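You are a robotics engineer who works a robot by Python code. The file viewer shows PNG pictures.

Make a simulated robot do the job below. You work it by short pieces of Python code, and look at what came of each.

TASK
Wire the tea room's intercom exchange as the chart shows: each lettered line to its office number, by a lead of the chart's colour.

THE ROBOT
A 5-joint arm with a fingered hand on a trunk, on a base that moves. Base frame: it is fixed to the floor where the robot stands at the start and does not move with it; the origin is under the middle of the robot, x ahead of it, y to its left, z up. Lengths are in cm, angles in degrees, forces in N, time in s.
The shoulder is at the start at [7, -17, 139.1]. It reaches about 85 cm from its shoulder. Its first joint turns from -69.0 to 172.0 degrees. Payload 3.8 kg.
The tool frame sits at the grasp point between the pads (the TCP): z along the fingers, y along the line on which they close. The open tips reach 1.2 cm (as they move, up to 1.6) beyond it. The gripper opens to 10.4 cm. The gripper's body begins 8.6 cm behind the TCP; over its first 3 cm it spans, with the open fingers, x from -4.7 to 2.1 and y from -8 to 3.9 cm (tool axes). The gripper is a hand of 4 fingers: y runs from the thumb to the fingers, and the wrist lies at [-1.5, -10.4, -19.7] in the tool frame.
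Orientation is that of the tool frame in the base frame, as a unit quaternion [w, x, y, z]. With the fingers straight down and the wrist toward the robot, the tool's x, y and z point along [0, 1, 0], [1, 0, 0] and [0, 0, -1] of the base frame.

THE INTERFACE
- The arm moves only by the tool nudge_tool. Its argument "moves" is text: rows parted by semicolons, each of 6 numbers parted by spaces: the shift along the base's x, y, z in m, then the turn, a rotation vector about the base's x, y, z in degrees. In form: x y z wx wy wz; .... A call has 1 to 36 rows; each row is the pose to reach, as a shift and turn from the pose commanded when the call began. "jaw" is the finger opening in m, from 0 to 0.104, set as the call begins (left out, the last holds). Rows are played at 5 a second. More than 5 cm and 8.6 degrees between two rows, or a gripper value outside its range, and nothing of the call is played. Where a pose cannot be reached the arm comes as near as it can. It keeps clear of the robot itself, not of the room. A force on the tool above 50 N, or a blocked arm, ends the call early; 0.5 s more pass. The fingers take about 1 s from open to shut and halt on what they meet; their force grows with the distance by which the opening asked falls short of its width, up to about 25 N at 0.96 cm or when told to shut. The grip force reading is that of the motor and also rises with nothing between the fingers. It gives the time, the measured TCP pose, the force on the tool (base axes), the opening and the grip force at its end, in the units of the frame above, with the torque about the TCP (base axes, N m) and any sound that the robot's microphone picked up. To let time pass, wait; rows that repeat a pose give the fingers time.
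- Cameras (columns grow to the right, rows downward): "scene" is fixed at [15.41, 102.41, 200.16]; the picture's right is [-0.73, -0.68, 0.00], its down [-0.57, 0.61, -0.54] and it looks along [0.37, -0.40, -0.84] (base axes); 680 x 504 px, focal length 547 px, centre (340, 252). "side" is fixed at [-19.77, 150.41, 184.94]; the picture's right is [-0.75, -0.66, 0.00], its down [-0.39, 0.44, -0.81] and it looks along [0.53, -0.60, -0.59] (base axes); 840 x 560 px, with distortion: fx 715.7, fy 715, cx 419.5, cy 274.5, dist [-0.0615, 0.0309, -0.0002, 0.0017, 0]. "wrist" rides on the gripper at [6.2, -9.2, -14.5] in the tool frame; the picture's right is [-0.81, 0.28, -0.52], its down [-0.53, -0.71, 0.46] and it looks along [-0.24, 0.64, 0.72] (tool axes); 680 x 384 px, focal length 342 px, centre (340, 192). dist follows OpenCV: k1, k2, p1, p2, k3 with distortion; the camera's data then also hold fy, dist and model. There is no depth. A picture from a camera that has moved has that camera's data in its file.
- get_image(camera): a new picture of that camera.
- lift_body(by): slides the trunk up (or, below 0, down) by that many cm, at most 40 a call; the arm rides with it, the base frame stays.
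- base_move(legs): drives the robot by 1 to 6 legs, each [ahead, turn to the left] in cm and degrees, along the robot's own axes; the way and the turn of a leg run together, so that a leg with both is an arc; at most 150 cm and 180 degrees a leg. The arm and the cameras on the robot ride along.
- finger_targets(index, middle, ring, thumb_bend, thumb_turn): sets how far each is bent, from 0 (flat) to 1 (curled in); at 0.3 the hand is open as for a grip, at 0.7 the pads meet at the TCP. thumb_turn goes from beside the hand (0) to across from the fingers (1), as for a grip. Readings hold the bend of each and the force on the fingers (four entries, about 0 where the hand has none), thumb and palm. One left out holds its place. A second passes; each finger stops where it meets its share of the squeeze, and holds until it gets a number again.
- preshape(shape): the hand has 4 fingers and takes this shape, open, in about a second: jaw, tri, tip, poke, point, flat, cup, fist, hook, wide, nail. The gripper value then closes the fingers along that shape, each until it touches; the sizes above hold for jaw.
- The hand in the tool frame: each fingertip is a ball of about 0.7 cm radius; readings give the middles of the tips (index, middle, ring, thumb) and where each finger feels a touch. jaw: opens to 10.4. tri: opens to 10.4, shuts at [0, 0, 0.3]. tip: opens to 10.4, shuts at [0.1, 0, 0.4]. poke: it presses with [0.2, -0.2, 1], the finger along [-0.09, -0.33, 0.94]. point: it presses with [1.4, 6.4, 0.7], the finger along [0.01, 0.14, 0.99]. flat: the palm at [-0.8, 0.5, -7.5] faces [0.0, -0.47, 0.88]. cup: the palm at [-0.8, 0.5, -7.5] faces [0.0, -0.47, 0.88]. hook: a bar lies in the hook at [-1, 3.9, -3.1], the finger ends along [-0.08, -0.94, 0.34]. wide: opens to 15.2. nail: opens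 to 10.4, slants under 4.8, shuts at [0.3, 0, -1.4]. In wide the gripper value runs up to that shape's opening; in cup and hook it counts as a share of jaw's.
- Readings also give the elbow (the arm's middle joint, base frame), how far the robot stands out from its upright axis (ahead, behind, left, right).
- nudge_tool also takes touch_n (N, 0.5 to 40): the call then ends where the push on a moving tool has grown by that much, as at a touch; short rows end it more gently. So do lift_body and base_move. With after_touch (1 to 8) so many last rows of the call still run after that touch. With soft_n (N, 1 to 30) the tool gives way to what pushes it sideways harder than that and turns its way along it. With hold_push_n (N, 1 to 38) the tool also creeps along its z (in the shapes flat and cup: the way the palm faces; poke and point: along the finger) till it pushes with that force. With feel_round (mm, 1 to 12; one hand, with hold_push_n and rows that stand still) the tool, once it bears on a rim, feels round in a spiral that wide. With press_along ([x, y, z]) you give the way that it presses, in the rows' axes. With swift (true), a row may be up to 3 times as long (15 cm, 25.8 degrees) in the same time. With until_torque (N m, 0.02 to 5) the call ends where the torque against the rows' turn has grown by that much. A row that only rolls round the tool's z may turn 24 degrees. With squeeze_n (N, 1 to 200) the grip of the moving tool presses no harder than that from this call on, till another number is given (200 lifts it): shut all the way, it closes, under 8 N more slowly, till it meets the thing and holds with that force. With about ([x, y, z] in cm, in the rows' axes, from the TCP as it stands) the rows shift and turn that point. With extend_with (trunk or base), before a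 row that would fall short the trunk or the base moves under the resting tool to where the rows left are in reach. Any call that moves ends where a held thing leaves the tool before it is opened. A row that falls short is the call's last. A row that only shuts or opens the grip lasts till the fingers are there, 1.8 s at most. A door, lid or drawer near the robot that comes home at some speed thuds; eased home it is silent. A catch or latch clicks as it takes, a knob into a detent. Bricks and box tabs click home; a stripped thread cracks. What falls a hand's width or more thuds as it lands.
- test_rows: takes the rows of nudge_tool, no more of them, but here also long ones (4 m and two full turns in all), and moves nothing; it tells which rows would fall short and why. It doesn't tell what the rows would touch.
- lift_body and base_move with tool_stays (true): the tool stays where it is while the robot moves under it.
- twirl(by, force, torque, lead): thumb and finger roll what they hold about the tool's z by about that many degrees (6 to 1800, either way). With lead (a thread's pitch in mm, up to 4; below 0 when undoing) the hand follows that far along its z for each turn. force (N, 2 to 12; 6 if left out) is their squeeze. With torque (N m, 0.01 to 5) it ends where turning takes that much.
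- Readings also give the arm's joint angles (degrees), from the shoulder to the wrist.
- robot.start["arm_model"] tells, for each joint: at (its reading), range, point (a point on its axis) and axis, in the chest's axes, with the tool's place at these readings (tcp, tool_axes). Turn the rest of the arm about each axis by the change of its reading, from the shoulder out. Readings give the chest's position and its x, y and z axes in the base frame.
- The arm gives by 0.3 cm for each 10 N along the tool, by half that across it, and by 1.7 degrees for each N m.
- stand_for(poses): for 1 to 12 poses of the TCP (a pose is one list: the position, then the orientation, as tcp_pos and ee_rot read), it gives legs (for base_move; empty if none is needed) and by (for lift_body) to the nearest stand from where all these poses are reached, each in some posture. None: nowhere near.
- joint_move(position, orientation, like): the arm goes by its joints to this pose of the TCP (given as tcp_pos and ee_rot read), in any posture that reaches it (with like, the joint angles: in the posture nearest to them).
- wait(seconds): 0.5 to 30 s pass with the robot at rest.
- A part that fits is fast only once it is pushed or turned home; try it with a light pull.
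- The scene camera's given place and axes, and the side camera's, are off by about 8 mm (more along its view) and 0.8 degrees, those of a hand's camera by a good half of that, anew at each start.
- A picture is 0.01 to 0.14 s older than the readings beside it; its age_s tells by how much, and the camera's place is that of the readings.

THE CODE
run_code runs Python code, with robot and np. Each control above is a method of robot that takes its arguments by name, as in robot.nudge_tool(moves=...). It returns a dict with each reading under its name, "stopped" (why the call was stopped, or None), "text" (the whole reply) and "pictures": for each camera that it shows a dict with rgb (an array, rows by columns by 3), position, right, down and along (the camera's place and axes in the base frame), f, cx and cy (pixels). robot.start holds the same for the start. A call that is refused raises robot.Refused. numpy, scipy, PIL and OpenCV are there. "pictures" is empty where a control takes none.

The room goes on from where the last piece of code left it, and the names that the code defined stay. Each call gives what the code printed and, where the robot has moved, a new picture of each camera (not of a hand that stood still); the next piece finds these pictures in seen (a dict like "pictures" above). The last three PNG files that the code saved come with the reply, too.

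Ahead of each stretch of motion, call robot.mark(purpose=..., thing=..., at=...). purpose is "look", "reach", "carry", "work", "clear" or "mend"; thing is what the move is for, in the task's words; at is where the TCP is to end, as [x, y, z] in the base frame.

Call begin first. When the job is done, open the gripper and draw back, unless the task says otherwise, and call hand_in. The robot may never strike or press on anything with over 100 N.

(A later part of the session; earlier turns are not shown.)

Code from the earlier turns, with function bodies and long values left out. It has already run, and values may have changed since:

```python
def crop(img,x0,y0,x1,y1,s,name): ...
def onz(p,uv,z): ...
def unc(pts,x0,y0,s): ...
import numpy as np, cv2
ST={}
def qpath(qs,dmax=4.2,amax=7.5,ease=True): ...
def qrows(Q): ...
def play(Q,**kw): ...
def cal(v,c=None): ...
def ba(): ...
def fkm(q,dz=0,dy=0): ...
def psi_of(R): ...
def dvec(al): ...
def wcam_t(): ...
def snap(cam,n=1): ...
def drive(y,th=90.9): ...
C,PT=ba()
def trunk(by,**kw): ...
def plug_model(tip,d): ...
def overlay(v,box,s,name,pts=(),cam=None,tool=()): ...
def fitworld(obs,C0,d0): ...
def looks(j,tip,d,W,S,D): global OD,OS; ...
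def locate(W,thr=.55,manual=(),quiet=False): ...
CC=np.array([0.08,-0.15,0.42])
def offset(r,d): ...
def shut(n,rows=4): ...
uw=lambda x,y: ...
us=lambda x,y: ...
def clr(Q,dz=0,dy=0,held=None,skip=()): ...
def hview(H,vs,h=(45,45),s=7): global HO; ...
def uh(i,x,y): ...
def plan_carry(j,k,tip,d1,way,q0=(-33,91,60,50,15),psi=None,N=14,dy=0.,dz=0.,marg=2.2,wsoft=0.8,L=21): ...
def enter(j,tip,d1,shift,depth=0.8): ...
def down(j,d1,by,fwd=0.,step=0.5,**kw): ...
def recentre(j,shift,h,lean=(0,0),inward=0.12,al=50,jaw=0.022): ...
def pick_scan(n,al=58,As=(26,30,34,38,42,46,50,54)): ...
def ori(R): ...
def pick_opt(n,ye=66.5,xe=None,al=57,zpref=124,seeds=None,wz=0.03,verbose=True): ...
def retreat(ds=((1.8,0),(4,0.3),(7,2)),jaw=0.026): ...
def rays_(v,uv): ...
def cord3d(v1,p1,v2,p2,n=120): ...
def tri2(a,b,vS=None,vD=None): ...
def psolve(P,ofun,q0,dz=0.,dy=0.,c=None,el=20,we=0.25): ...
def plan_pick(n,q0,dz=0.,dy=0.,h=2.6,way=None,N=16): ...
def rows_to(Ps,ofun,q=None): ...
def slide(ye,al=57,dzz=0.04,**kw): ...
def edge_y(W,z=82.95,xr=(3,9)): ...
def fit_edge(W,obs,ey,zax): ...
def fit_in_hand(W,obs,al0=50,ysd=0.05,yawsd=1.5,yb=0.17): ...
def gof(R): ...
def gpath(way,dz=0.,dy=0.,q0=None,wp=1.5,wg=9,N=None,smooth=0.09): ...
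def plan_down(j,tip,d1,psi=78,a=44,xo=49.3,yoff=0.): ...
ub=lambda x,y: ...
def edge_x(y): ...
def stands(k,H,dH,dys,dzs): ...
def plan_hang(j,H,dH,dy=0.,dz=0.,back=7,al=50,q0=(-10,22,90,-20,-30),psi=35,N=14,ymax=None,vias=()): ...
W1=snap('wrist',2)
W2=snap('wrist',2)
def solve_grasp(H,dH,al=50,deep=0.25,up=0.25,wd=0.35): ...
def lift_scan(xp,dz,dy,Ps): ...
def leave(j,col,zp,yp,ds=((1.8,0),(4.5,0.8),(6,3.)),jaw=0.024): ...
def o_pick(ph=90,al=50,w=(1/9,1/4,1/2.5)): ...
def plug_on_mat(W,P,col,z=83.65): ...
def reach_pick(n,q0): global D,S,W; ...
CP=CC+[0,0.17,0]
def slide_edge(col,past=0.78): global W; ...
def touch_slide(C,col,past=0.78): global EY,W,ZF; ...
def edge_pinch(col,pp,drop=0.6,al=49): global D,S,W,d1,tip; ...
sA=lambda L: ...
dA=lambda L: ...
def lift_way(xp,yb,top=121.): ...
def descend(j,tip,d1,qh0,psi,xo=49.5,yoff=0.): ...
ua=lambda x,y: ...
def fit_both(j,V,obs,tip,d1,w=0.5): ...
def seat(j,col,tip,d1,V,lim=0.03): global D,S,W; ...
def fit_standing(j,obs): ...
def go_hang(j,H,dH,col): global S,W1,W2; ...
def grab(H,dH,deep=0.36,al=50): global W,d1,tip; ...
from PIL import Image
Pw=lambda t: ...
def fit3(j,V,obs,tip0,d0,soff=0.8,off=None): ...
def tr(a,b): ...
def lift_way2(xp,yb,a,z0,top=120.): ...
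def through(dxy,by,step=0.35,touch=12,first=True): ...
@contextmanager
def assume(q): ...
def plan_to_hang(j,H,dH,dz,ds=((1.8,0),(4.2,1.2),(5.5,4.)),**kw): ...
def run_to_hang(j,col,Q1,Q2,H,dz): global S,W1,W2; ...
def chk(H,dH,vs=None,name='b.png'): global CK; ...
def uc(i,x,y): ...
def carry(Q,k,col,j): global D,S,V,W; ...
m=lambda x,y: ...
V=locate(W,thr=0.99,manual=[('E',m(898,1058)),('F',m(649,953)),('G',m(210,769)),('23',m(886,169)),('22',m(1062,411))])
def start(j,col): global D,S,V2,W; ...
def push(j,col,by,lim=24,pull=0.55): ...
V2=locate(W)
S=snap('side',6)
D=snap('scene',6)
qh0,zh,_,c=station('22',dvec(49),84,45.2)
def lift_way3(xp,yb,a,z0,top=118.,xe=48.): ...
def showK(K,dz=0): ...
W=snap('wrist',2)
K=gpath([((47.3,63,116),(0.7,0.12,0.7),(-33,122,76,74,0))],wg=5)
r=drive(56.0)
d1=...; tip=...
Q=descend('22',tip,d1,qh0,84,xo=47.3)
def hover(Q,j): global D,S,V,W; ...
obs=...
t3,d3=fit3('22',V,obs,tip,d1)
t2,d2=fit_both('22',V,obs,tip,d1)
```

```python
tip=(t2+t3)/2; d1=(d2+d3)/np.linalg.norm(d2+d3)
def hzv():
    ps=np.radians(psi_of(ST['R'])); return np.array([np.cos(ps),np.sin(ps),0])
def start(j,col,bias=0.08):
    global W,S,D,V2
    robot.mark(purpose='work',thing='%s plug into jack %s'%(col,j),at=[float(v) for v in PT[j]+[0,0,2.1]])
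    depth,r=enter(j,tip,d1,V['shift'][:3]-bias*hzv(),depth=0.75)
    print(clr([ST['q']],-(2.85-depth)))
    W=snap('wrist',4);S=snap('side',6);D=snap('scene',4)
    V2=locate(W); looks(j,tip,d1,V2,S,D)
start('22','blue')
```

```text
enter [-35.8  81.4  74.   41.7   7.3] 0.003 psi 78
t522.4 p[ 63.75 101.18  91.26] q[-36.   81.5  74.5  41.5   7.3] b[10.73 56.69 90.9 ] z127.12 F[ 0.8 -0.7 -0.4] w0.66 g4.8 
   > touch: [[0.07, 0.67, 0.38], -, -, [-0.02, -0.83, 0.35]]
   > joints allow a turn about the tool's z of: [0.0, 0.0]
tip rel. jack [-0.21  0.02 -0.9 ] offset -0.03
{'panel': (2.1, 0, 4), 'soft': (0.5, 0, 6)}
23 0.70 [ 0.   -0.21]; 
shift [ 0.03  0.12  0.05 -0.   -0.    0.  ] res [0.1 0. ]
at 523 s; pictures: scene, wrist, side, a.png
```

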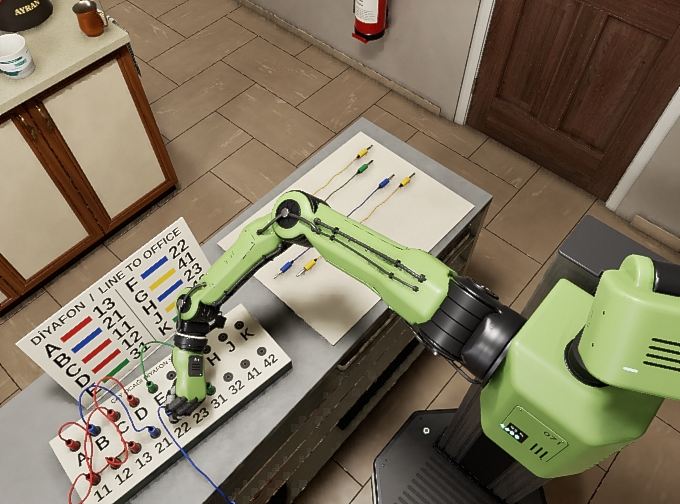

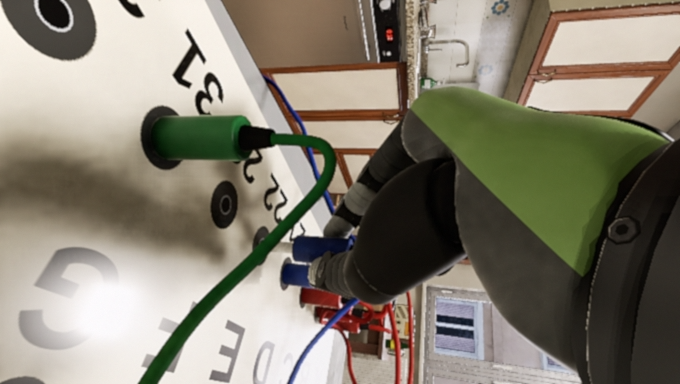

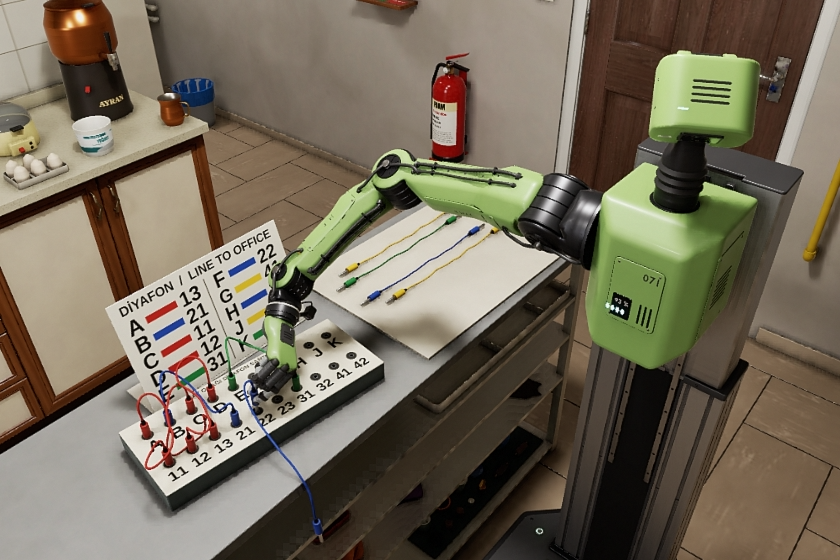

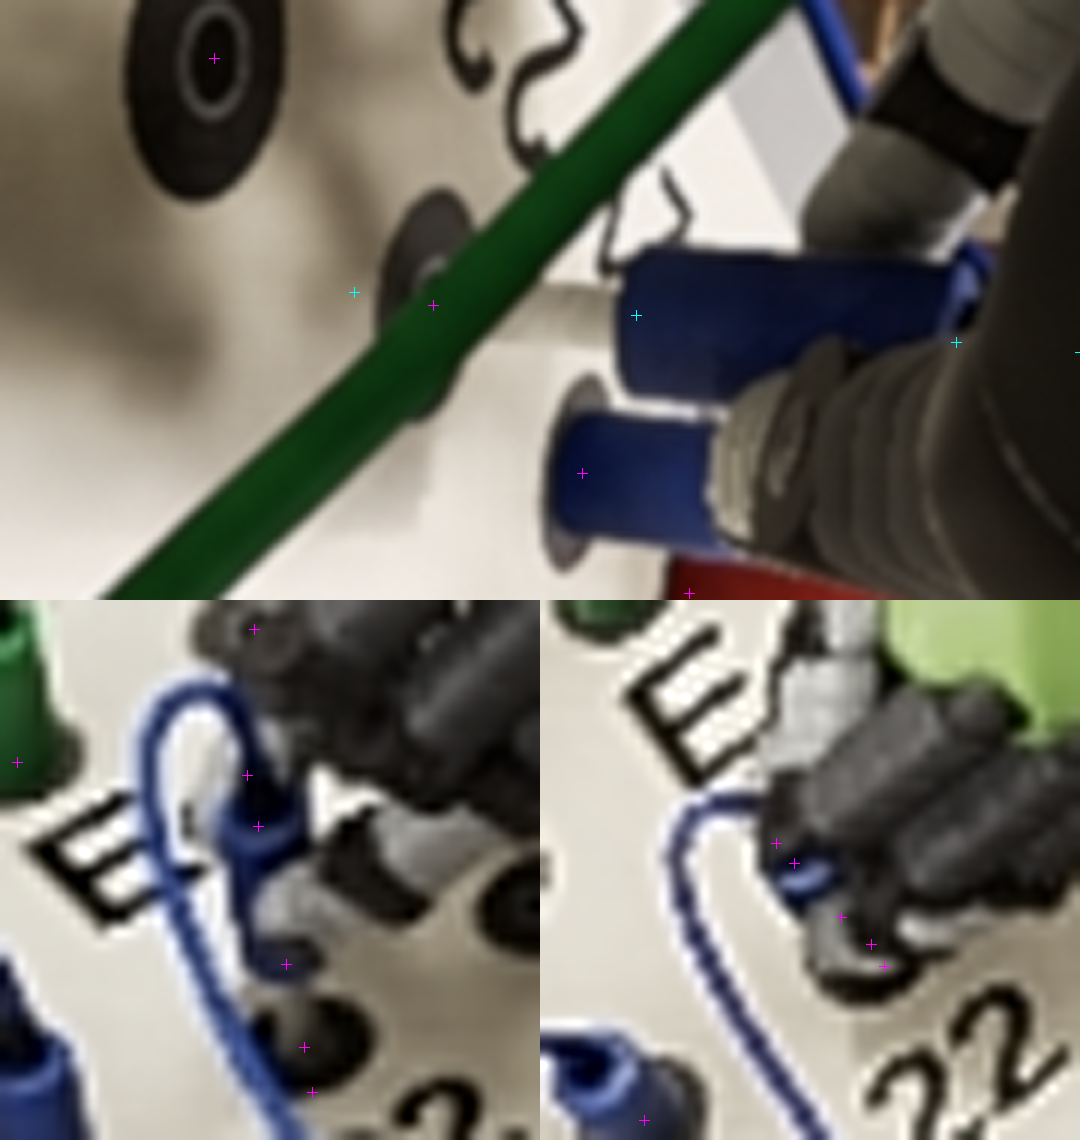

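```python
obs=[(V2,None,uw(520,311),0.5),(V2,None,uw(600,316),0.4),(V2,2.85,uw(640,320),0.8),(S,5.85,us(262,815),0.5)]
T,dw=fit_standing('22',obs)
print(T-PT['22'],dw)
```

```text
depth 0.79 lean deg [-0.57 -0.65] [-0.1  0.2  0.  -0.1  0.1  0.1 -0.  -0. ]
[-0.   -0.   -0.79] [ 0.01  0.01 -1.  ]
at 523 s; pictures: none, as the robot has not moved
```

```python
def press(j,col,depth,lim=20,pull=0.85,n=17):
    global W,S,D
    r=shut(n,3); o=offset(r,d1); print('offset',o); ok=False
    if -0.35<o<0.12: ok=push(j,col,2.85-depth+0.8,lim=lim,pull=pull)
    W=snap('wrist',2);S=snap('side',4);D=snap('scene',4)
    looks(j,tip,d1,W,S,D); return ok
print(press('22','blue',0.79))
```

```text
t524.0 p[ 63.7  101.18  91.27] q[-35.9  81.5  74.4  41.6   7.3] b[10.73 56.69 90.9 ] z127.12 F[ 0.2  0.5 -0.2] w0.71 g17.7 
   > mean force: [0.12, 0.03, -0.3]
   > touch: [[0.23, 0.77, 0.44], -, -, [0.15, -0.75, 0.36]]
   > joints allow a turn about the tool's z of: [0.0, 0.0]
offset -0.11299640437097536
t526.6 p[ 63.78 101.19  88.86] q[-35.7  81.5  74.2  41.7   7.5] b[10.73 56.69 90.9 ] z124.43 F[ 1.5  0.2 11.1] w0.68 g16.8 
   > touch: [[0.1, 0.78, 0.42], -, -, [-0.33, -0.71, 0.14]]
   > heard: snap
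t528.0 p[ 63.76 101.19  89.54] q[-36.   81.1  74.6  41.1   7.2] b[10.73 56.7  90.9 ] z125.90 F[  1.    2.8 -10.8] w0.66 g16.9 
   > touch: [[0.24, 0.73, 0.34], -, -, [0.05, -0.69, 0.31]]
pull 10.8 N
True
at 528 s; pictures: scene, wrist, side, a.png
```

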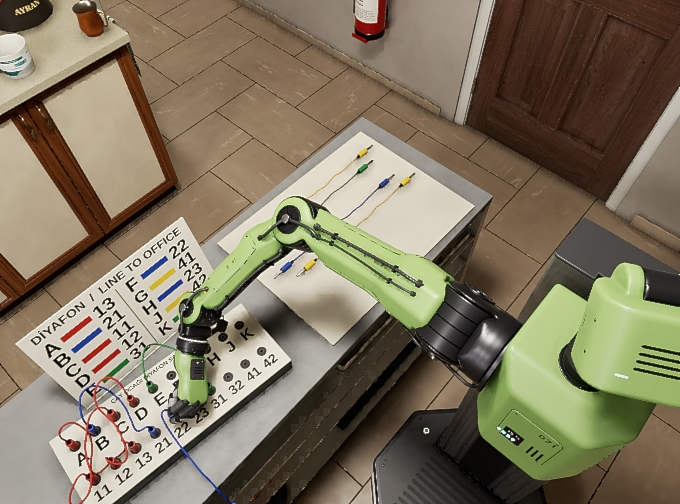

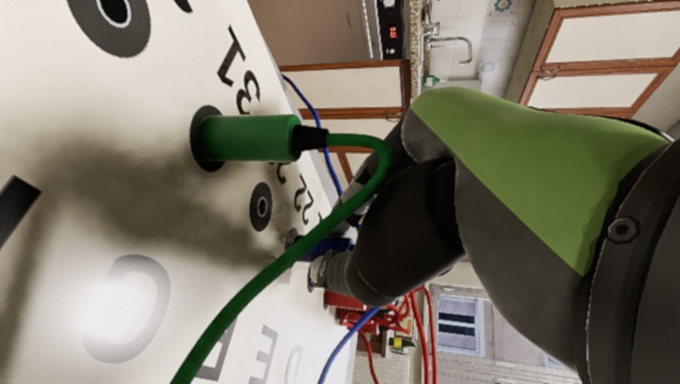

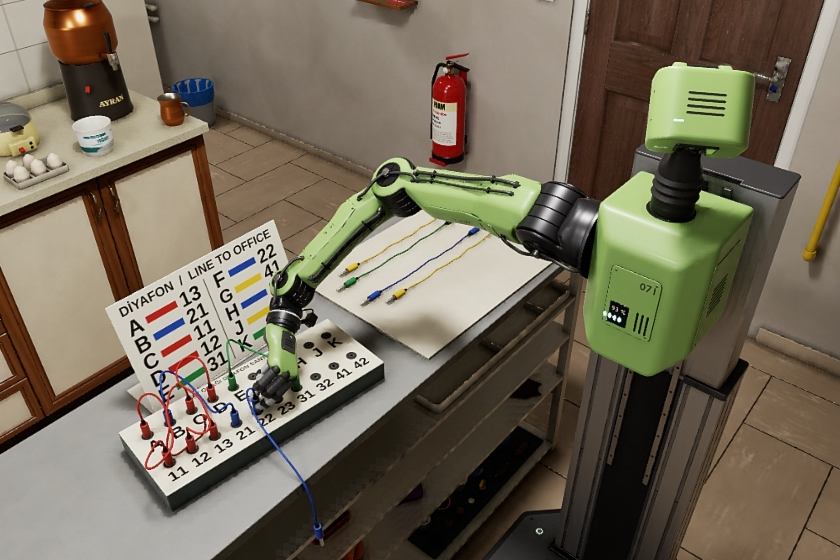

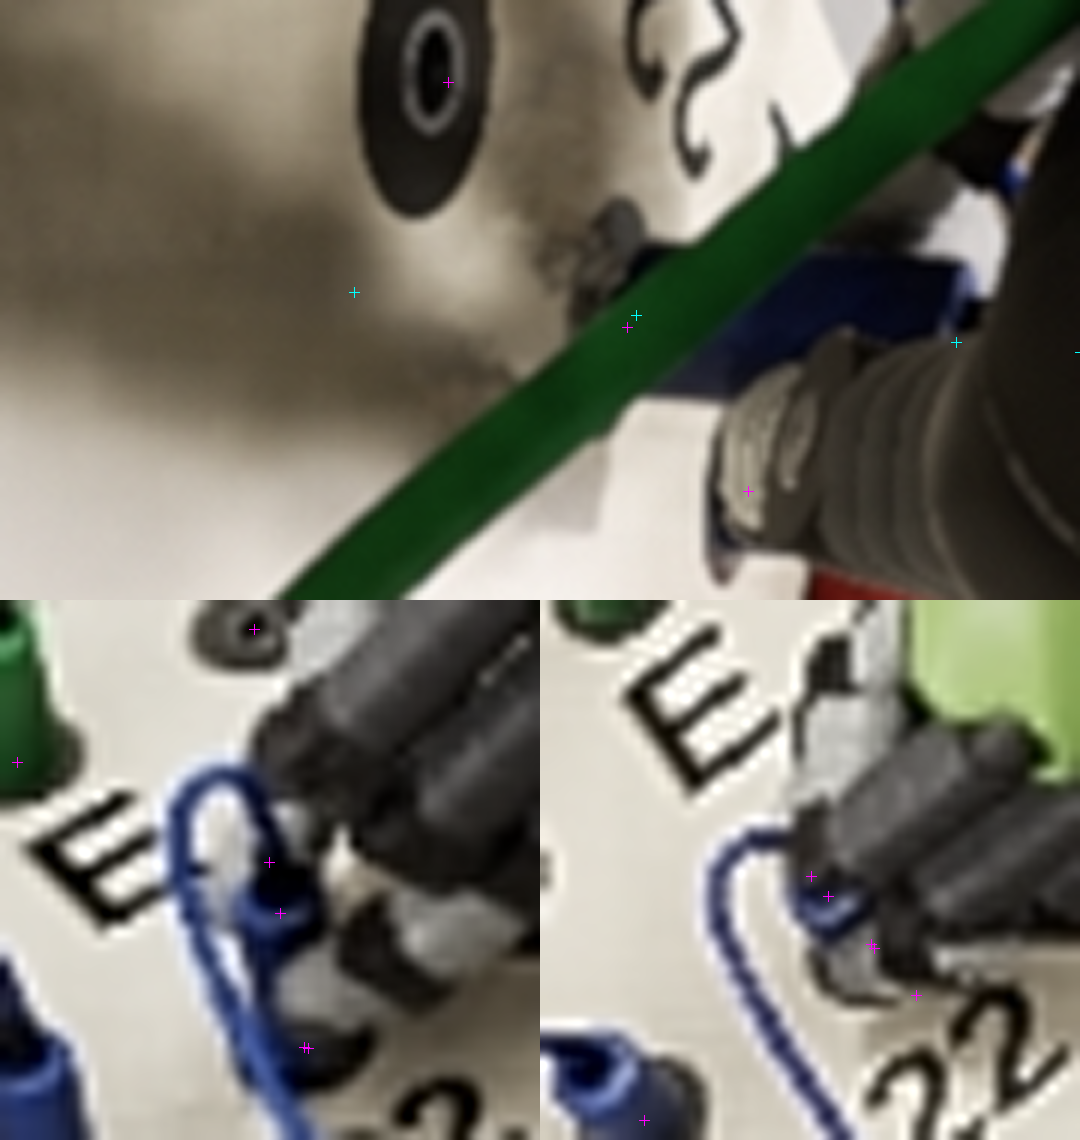

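```python
S=snap('side',8)
crop(S['rgb'],270,450,370,560,8,'a.png')
H=np.array([46.0,104.0,69.7]); dH=np.array([0.03,0,-1.]); dH/=np.linalg.norm(dH)
stands('F',H,dH,[-6,-3,0],[0,3,6,9])
```

```text
-6 0 H [ -1  18  77 -17 -44] psi 36 c 0.0 {'table': (1.3, 0, 4)} | F [-35  86  62  48  10] psi 70 c 0.0 {'panel': (2.0, 0, 2), 'soft': (-0.7, 0, 3)}
-6 3 H [  1  16  68 -11 -46] psi 36 c 0.0 {'table': (1.2, 0, 4)} | F [-34  82  67  37  10] psi 62 c 0.0 {'panel': (2.0, 0, 2), 'soft': (-0.3, 0, 3)}
-6 6 H [  4  15  57  -3 -48] psi 36 c 0.0 {'table': (1.2, 0, 4)} | F [-32  77  73  21  11] psi 51 c 0.0 {'panel': (2.0, 0, 2), 'soft': (-0.3, 0, 12)}
-6 9 H [  9  14  43   6 -49] psi 36 c 0.0 {'table': (1.3, 0, 4)} | F [-24  66  85 -14  13] psi 26 c 0.1 {'panel': (2.0, 0, 4), 'E': (1.2, 0, 0), 'soft': (-0.2, 0, 4)}
-3 0 H [ -7  19  82 -17 -43] psi 37 c 0.0 {'table': (1.2, 0, 4)} | F [-37  86  57  60   5] psi 78 c 0.0 {'panel': (2.0, 0, 2), 'soft': (-0.7, 0, 3)}
-3 3 H [ -5  18  73 -11 -45] psi 37 c 0.0 {'table': (1.2, 0, 4)} | F [-36  82  61  51   5] psi 71 c 0.0 {'panel': (2.0, 0, 2), 'soft': (-0.7, 0, 3)}
-3 6 H [ -1  16  64  -4 -46] psi 37 c 0.0 {'table': (1.2, 0, 4)} | F [-35  78  65  40   5] psi 63 c 0.0 {'panel': (2.0, 0, 2), 'soft': (-0.3, 0, 3)}
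-3 9 H [  3  15  51   4 -48] psi 37 c 0.0 {'table': (1.2, 0, 4)} | F [-33  73  70  27   6] psi 54 c 0.0 {'panel': (2.0, 0, 2), 'soft': (-0.2, 0, 12)}
0 0 H [-12  21  86 -16 -41] psi 38 c 0.0 {'table': (1.1, 0, 4)} | F [-40  86  52  70   0] psi 84 c 0.0 {'panel': (2.0, 0, 2), 'chart': (2.8, 0, 17), 'soft': (-0.4, 0, 3)}
0 3 H [-10  19  78 -10 -43] psi 38 c 0.0 {'table': (1.1, 0, 4)} | F [-39  82  56  61   1] psi 78 c 0.0 {'panel': (2.0, 0, 2), 'soft': (-0.7, 0, 3)}
0 6 H [ -7  17  69  -4 -45] psi 38 c 0.0 {'table': (1.1, 0, 4)} | F [-38  78  59  52   1] psi 71 c 0.0 {'panel': (2.0, 0, 2), 'soft': (-0.7, 0, 3)}
0 9 H [ -3  16  58   4 -47] psi 38 c 0.0 {'table': (1.1, 0, 4)} | F [-36  74  63  42   1] psi 63 c 0.0 {'panel': (2.0, 0, 2), 'soft': (-0.3, 0, 3)}
at 528 s; pictures: a.png
```

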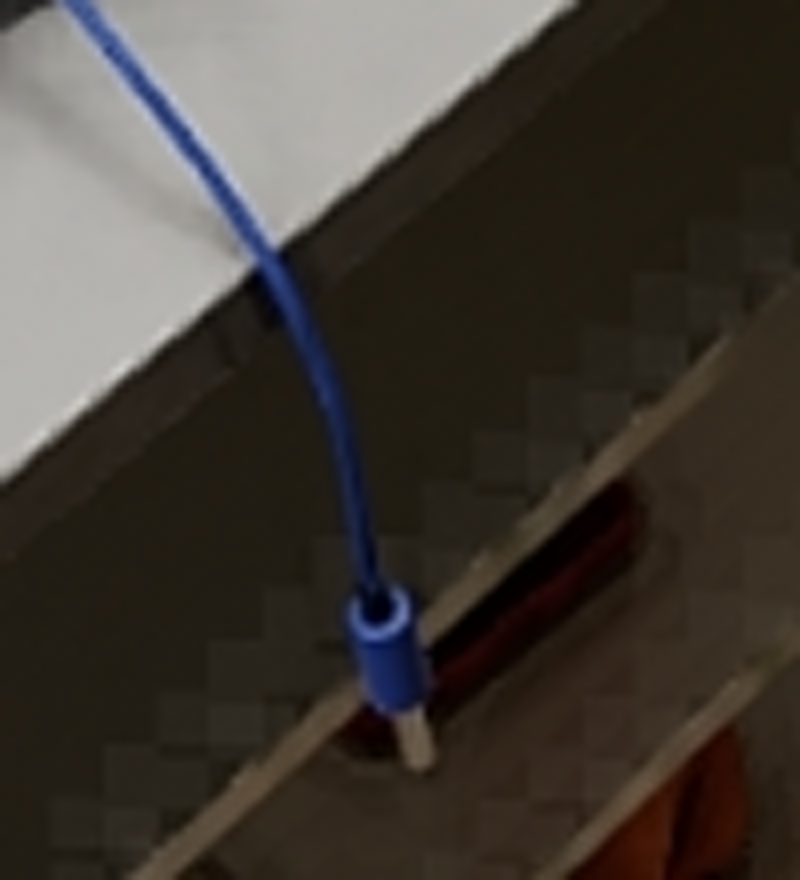

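```python
E_=onz(cal(S),unc([(270,262)],270,450,8)[0],82.55)[0]; print(E_)
o_,d_=rays_(cal(S),unc([(379,612)],270,450,8)) if False else (None,None)
Hr=onz(cal(S),unc([(379,612)],270,450,8)[0],71.1)[0]; print(Hr)
H=np.array([(Hr[0]+46.2)/2,(Hr[1]+E_[1])/2,69.6]); print(H)
qs=retreat(((1.8,0),(3.6,0.6))); Q1=qpath(qs,dmax=2.0); print(clr(Q1[1:]),clr([qs[-1]],4),clr([qs[-1]],8))
robot.mark(purpose='clear',thing='blue plug in 22',at=[float(v) for v in fkm(qs[-1],8)[0]])
r=play([ST['q'].copy()]*2+list(Q1),jaw=0.028); assert not r['stopped']
trunk(8.0)
Q2,qg,qp=plan_hang('22',H,dH)
for q in Q2[::2]:
    p,R=fkm(q); print(np.round(q),np.round(p+R@CC,1),'psi %.0f'%psi_of(R), np.round(p+R@wcam_t()['position'],1))
print(robot.test_rows(moves=qrows(Q2))['text'][:100])
```

```text
[ 48.14 104.3   82.55]
[ 46.36 104.13  71.1 ]
[ 46.28 104.21  69.6 ]
{'22': (0.7, 0, 1), 'soft': (1.7, 0, 5)} {} {}
t531.2 p[63.27 98.35 92.74] q[-39.2  86.5  66.8  62.2   4. ] b[10.73 56.69 90.9 ] z125.64 F[ 0.5 -1.3  0.1] w2.89 g0.2 
   > joints allow a turn about the tool's z of: [0.0, -10.0]
t532.7 p[ 63.19  98.26 100.77] q[-39.3  86.4  66.8  62.2   3.9] b[10.73 56.69 90.9 ] z133.63 F[-0.8 -0.3 -0.2] w2.89 g0.0 
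grasp [ -3.  16.  60.   1. -47.] psi 38 0.0 {'table': (0.9, 0, 4)} pre [-15.  16.  83. -11. -46.] 0.42 {} {}
12 {'table': (2.9, 5, 4), 'panel': (3.4, 2, 18), 'soft': (3.9, 0, 5)}
[-39.  84.  69.  60.   4.] [62.  98.1 99.1] psi 94 [ 71.1  82.5 103.6]
[-38.  74.  80.  48.   6.] [56.3 97.2 94.5] psi 94 [63.7 80.5 98. ]
[-36.  60.  90.  34.   5.] [49.7 97.2 90.9] psi 90 [54.2 79.3 93.1]
[-34.  43.  97.  19. -10.] [44.8 96.8 86.8] psi 76 [45.5 78.3 88.2]
[-30.  28.  95.   6. -27.] [43.  96.  80.8] psi 59 [40.2 77.9 83.5]
[-18.  17.  86.  -8. -43.] [42.2 99.2 74.8] psi 43 [37.  82.1 79.9]
every row is in reach
fingertips at the last pose, as now bent (base frame): [[40.5, 102.7, 74.0], [
at 533 s; pictures: scene, wrist, side
```

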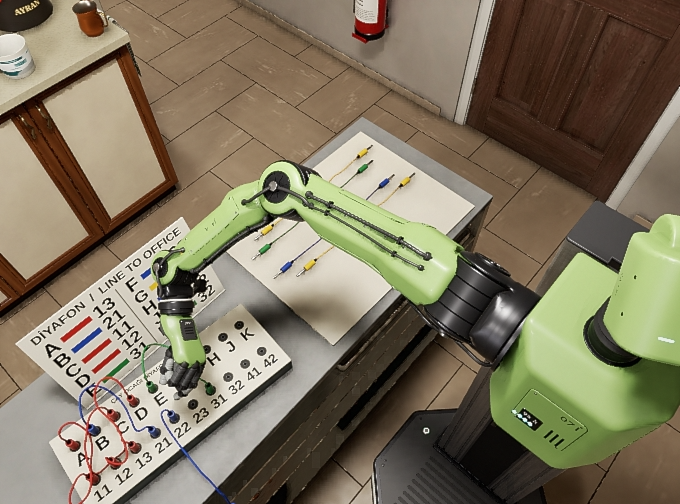

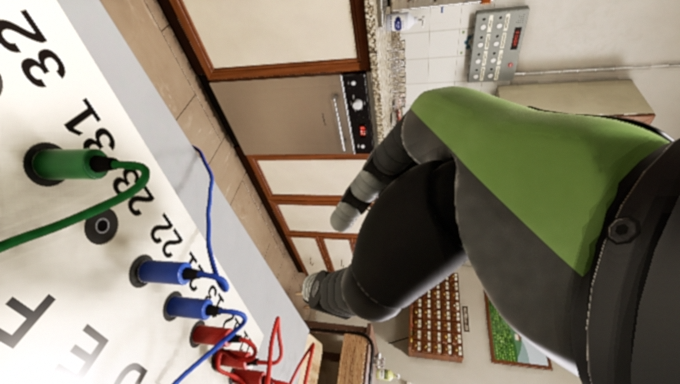

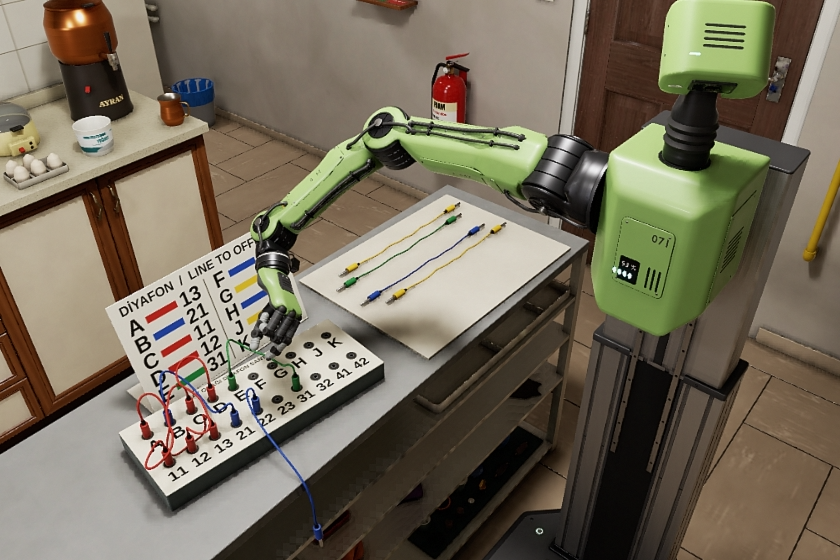

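```python
go_hang('22',H,dH,'blue')
S=snap('side',8); chk(H,dH,[S])
```

```text
grasp [ -3.  16.  60.   1. -47.] psi 38 0.0 {'table': (0.9, 0, 4)} pre [-15.  16.  83. -11. -46.] 0.42 {} {}
12 {'table': (2.9, 5, 4), 'panel': (3.4, 2, 18), 'soft': (3.9, 0, 5)}
stop at 6 of 12 [44.6 96.6 87.2]
t534.7 p[44.56 96.61 87.09] q[-33.7  42.3  97.1  18.6 -10.2] b[10.73 56.69 90.9 ] z133.63 F[ 0.1 -0.3  0.4] w2.89 g0.1 
   > joints allow a turn about the tool's z of: [0.0, 0.0]
t536.2 p[ 41.74 100.94  74.22] q[-14.2  15.6  82.5 -10.7 -45.8] b[10.73 56.69 90.9 ] z133.63 F[-0.2 -0.2  0.7] w2.89 g0.1 
   > joints allow a turn about the tool's z of: [0.0, 0.0]
at 536 s; pictures: scene, wrist, side, a.png, b.png
```

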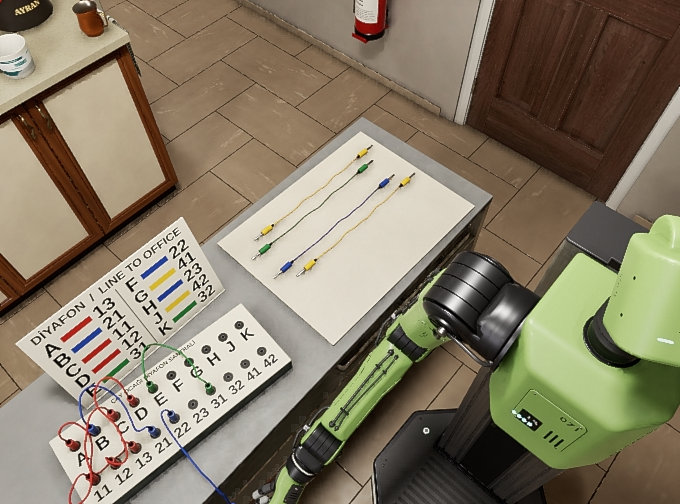

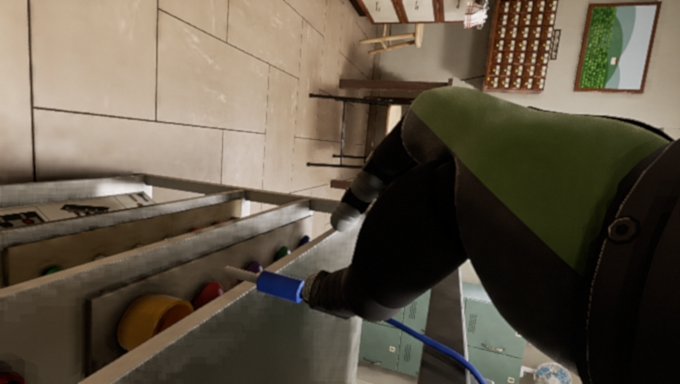

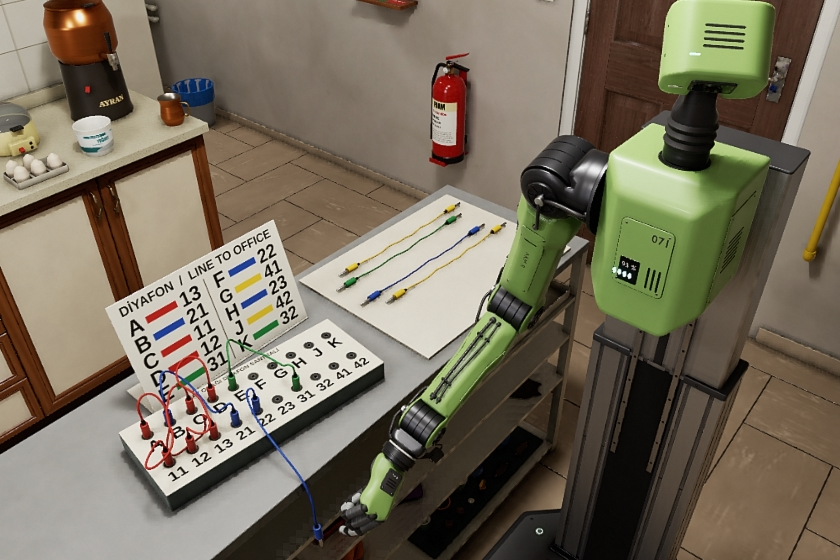

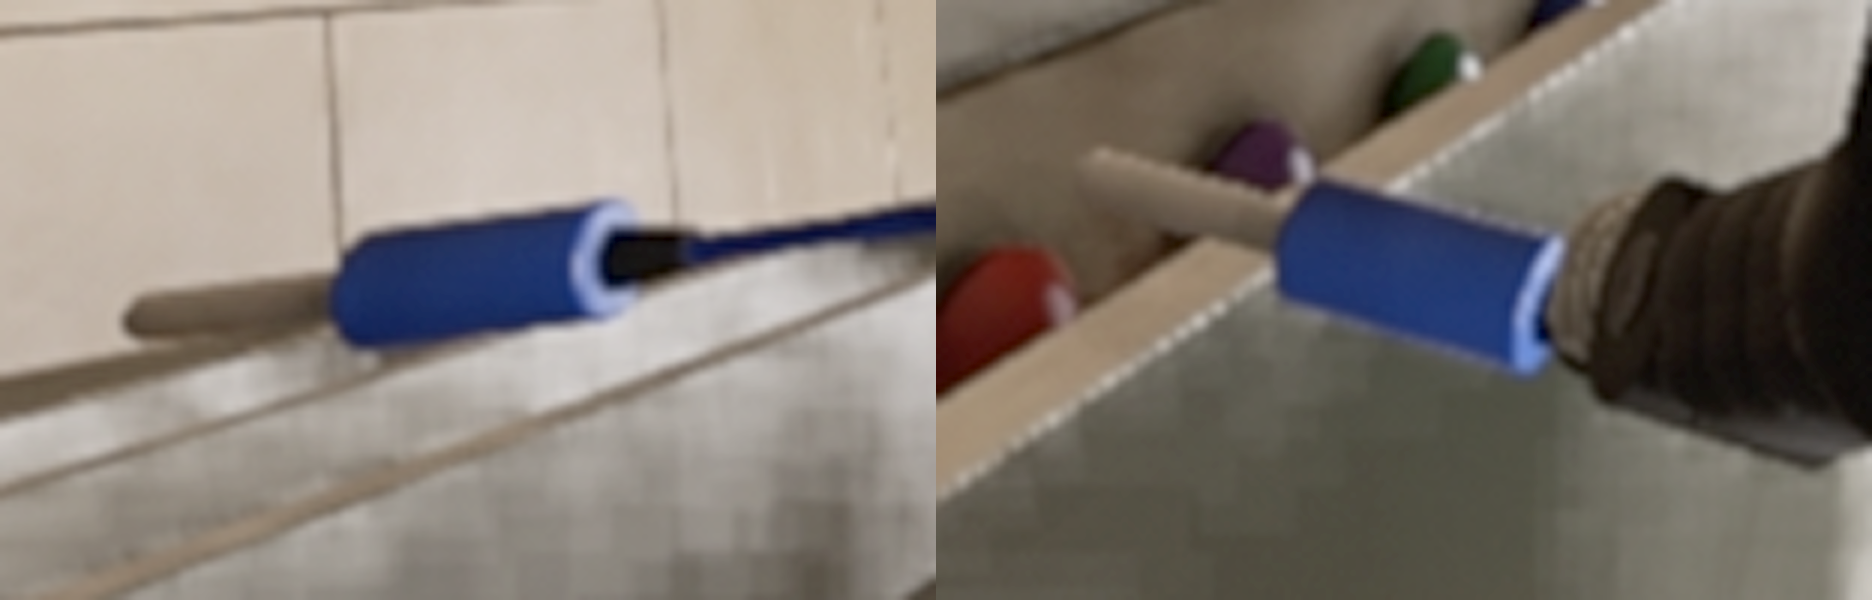

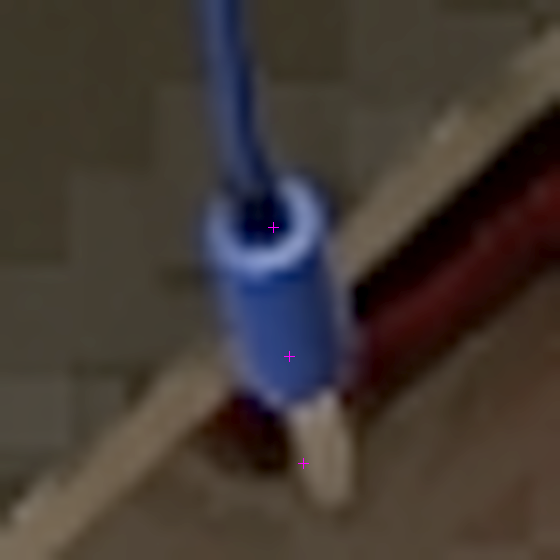

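```python
obsH=[(W1,0.3,uh(0,147,317),0.6),(W1,2.85,uh(0,362,293),0.6),(W1,5.85,uh(0,605,258),0.5),
     (W2,0.3,uh(1,1103,174),0.6),(W2,2.85,uh(1,1304,238),0.6),(W2,5.85,uh(1,1537,306),0.5)]
obsS=[(S,5.85,uc(0,265,224),0.7),(S,0.3,uc(0,327,488),0.7)]
Ha,da=fitworld(obsH,H,dH)
Hc,dc=fitworld(obsH+obsS,H,dH)
H,dH=Hc,dc
qg,qm=solve_grasp(H,dH,deep=0.15,up=0.3)
```

```text
centre [ 45.94 104.4   69.58] dir [-0.08 -0.05 -1.  ] sd [0.03 0.07 0.04 0.02 0.01 0.3 ] res [ 1.3 -1.  -0.3 -1.   0.1  1.  -0.2  1.9 -2.  -0.6  0.6 -0.4 -0.2  0.4 -0. ]
centre [ 45.94 104.37  69.6 ] dir [-0.07 -0.05 -1.  ] sd [0.02 0.05 0.03 0.01 0.01 0.3 ] res [ 1.6 -0.9 -0.3 -1.  -0.1  0.9  0.1  2.1 -1.9 -0.3  0.6 -0.   0.5  2.2  1.7  0.5 -0.2  0.3 -0. ]
[ -3.   16.6  63.3  -5.5 -38.4] psi 34 0.301 [ 0.77 -0.01  0.64] {'table': (1.1, 0, 4)} [ -7.1  16.6  72.4 -10.6 -37.8]
at 536 s; pictures: none, as the robot has not moved
```

```python
r=play(qpath([ST['q'],qm],dmax=2.2))
W3=snap('wrist',3)
hview(H,[W3],h=(110,60),s=6)
```

```text
t537.0 p[ 44.28 103.25  72.12] q[ -7.4  16.7  72.8 -10.7 -37.4] b[10.73 56.69 90.9 ] z133.73 F[-1.4  0.5  0.2] w2.89 g0.0 
   > joints allow a turn about the tool's z of: [0.0, 0.0]
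at 537 s; pictures: scene, wrist, side, a.png
```

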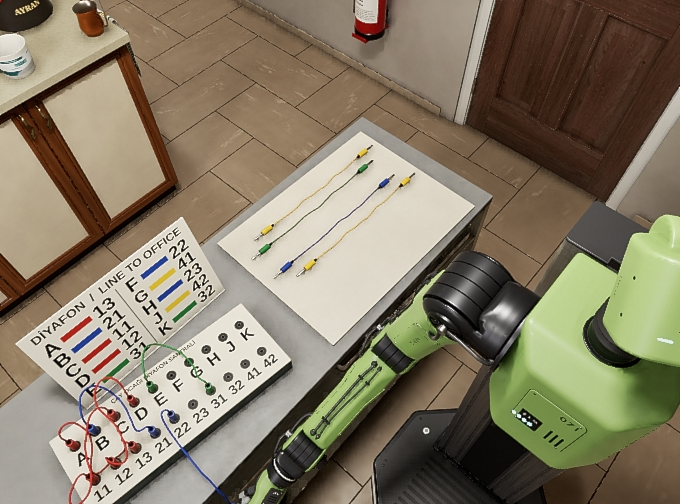

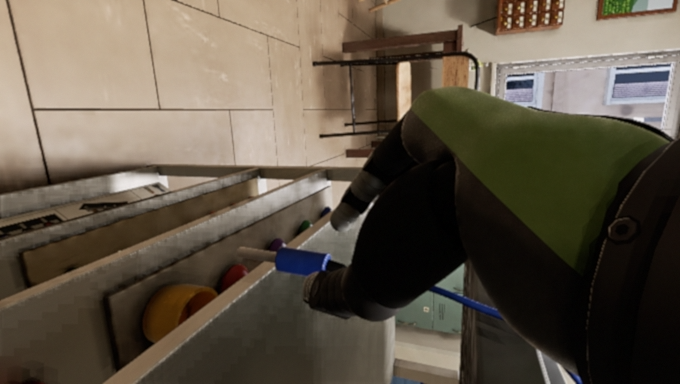

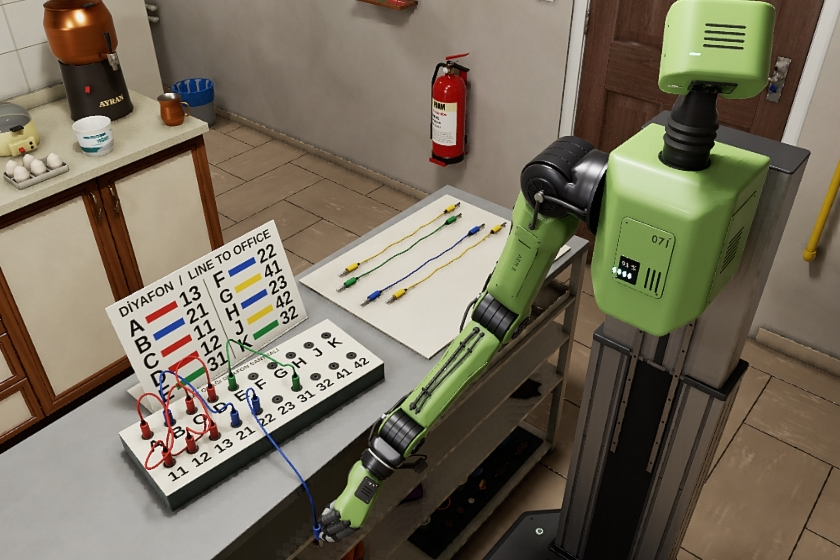

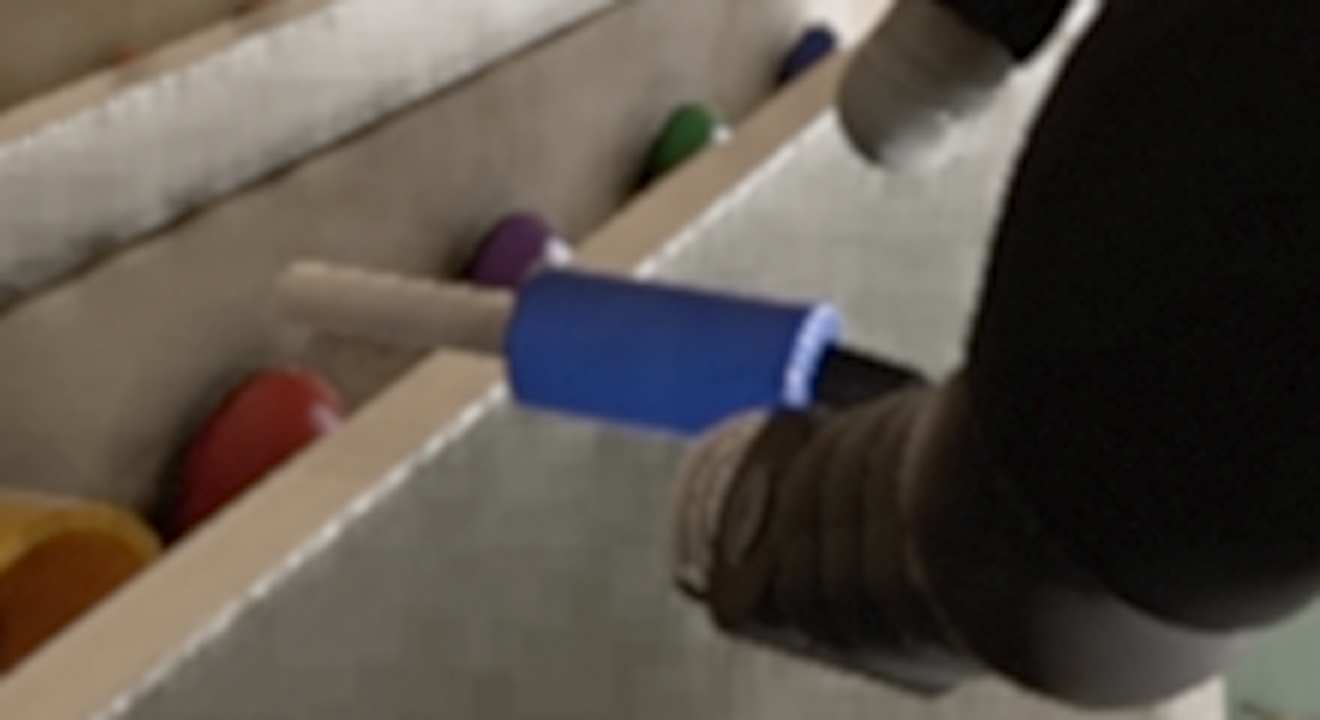

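```python
obs3=[(W3,0.3,uh(0,305,291),0.5),(W3,2.85,uh(0,533,336),0.5),(W3,5.85,uh(0,811,380),0.6)]
H,dH=fitworld(obsH+obs3+obsS,H,dH); print(W3['tR'].T@(H-W3['tp']))
def take_hang(H,dH,deep=0.25):
    global W,tip,d1
    qg,qm=solve_grasp(H,dH,deep=deep,up=0.25)
    r=play(qpath([ST['q'],qg],dmax=1.2))
    Wo=snap('wrist',2)
    r=shut(5.5,4)
    d1=dvec(50); tip=CP+4.65*d1; print('offset',offset(r,d1),ST['tips'][[0,3]])
    W=snap('wrist',3)
    a=overlay(Wo,(190,195,370,295),6,None,tool=plug_model(tip,d1)); b=overlay(W,(190,195,370,295),6,None,tool=plug_model(tip,d1))
    Image.fromarray((255*(np.vstack([b,a])/255.)**0.7).astype('uint8')).save('a.png')
take_hang(H,dH,0.25)
```

```text
centre [ 45.93 104.46  69.56] dir [-0.08 -0.05 -1.  ] sd [0.02 0.05 0.03 0.02 0.02 0.3 ] res [ 2.1 -2.   0.2 -1.7  0.4  0.6  0.4  0.5 -1.6 -1.7  0.6 -1.4  0.2  2.6 -1.6  0.7 -0.2  2.3  0.   2.9  1.5  1.2 -0.   0.   0. ]
[ 0.44 -0.04  3.06]
[ -2.4  16.6  63.   -6.8 -38. ] psi 33 0.041 [ 0.77 -0.    0.64] {'table': (1.1, 0, 4)} [ -6.5  16.7  72.1 -12.  -37.3]
t537.9 p[ 46.29 104.59  70.06] q[ -2.3  16.7  62.7  -6.9 -38.3] b[10.73 56.69 90.9 ] z133.73 F[-0.7 -0.1  0.1] w2.89 g0.0 
   > joints allow a turn about the tool's z of: [0.0, 0.0]
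t540.0 p[ 46.27 104.56  70.09] q[ -2.3  16.7  62.8  -7.  -38.3] b[10.73 56.69 90.9 ] z133.73 F[0.  0.1 0.1] w0.94 g5.9 
   > mean force: [0.06, -0.08, -0.08]
   > touch: [[0.12, 0.88, 0.29], -, -, [0.1, -0.54, 0.22]]
   > joints allow a turn about the tool's z of: [0.0, 0.0]
offset -0.27852724676519 [[-0.06  1.32  0.37]
 [ 0.05 -1.14  0.25]]
at 540 s; pictures: scene, wrist, side, a.png
```

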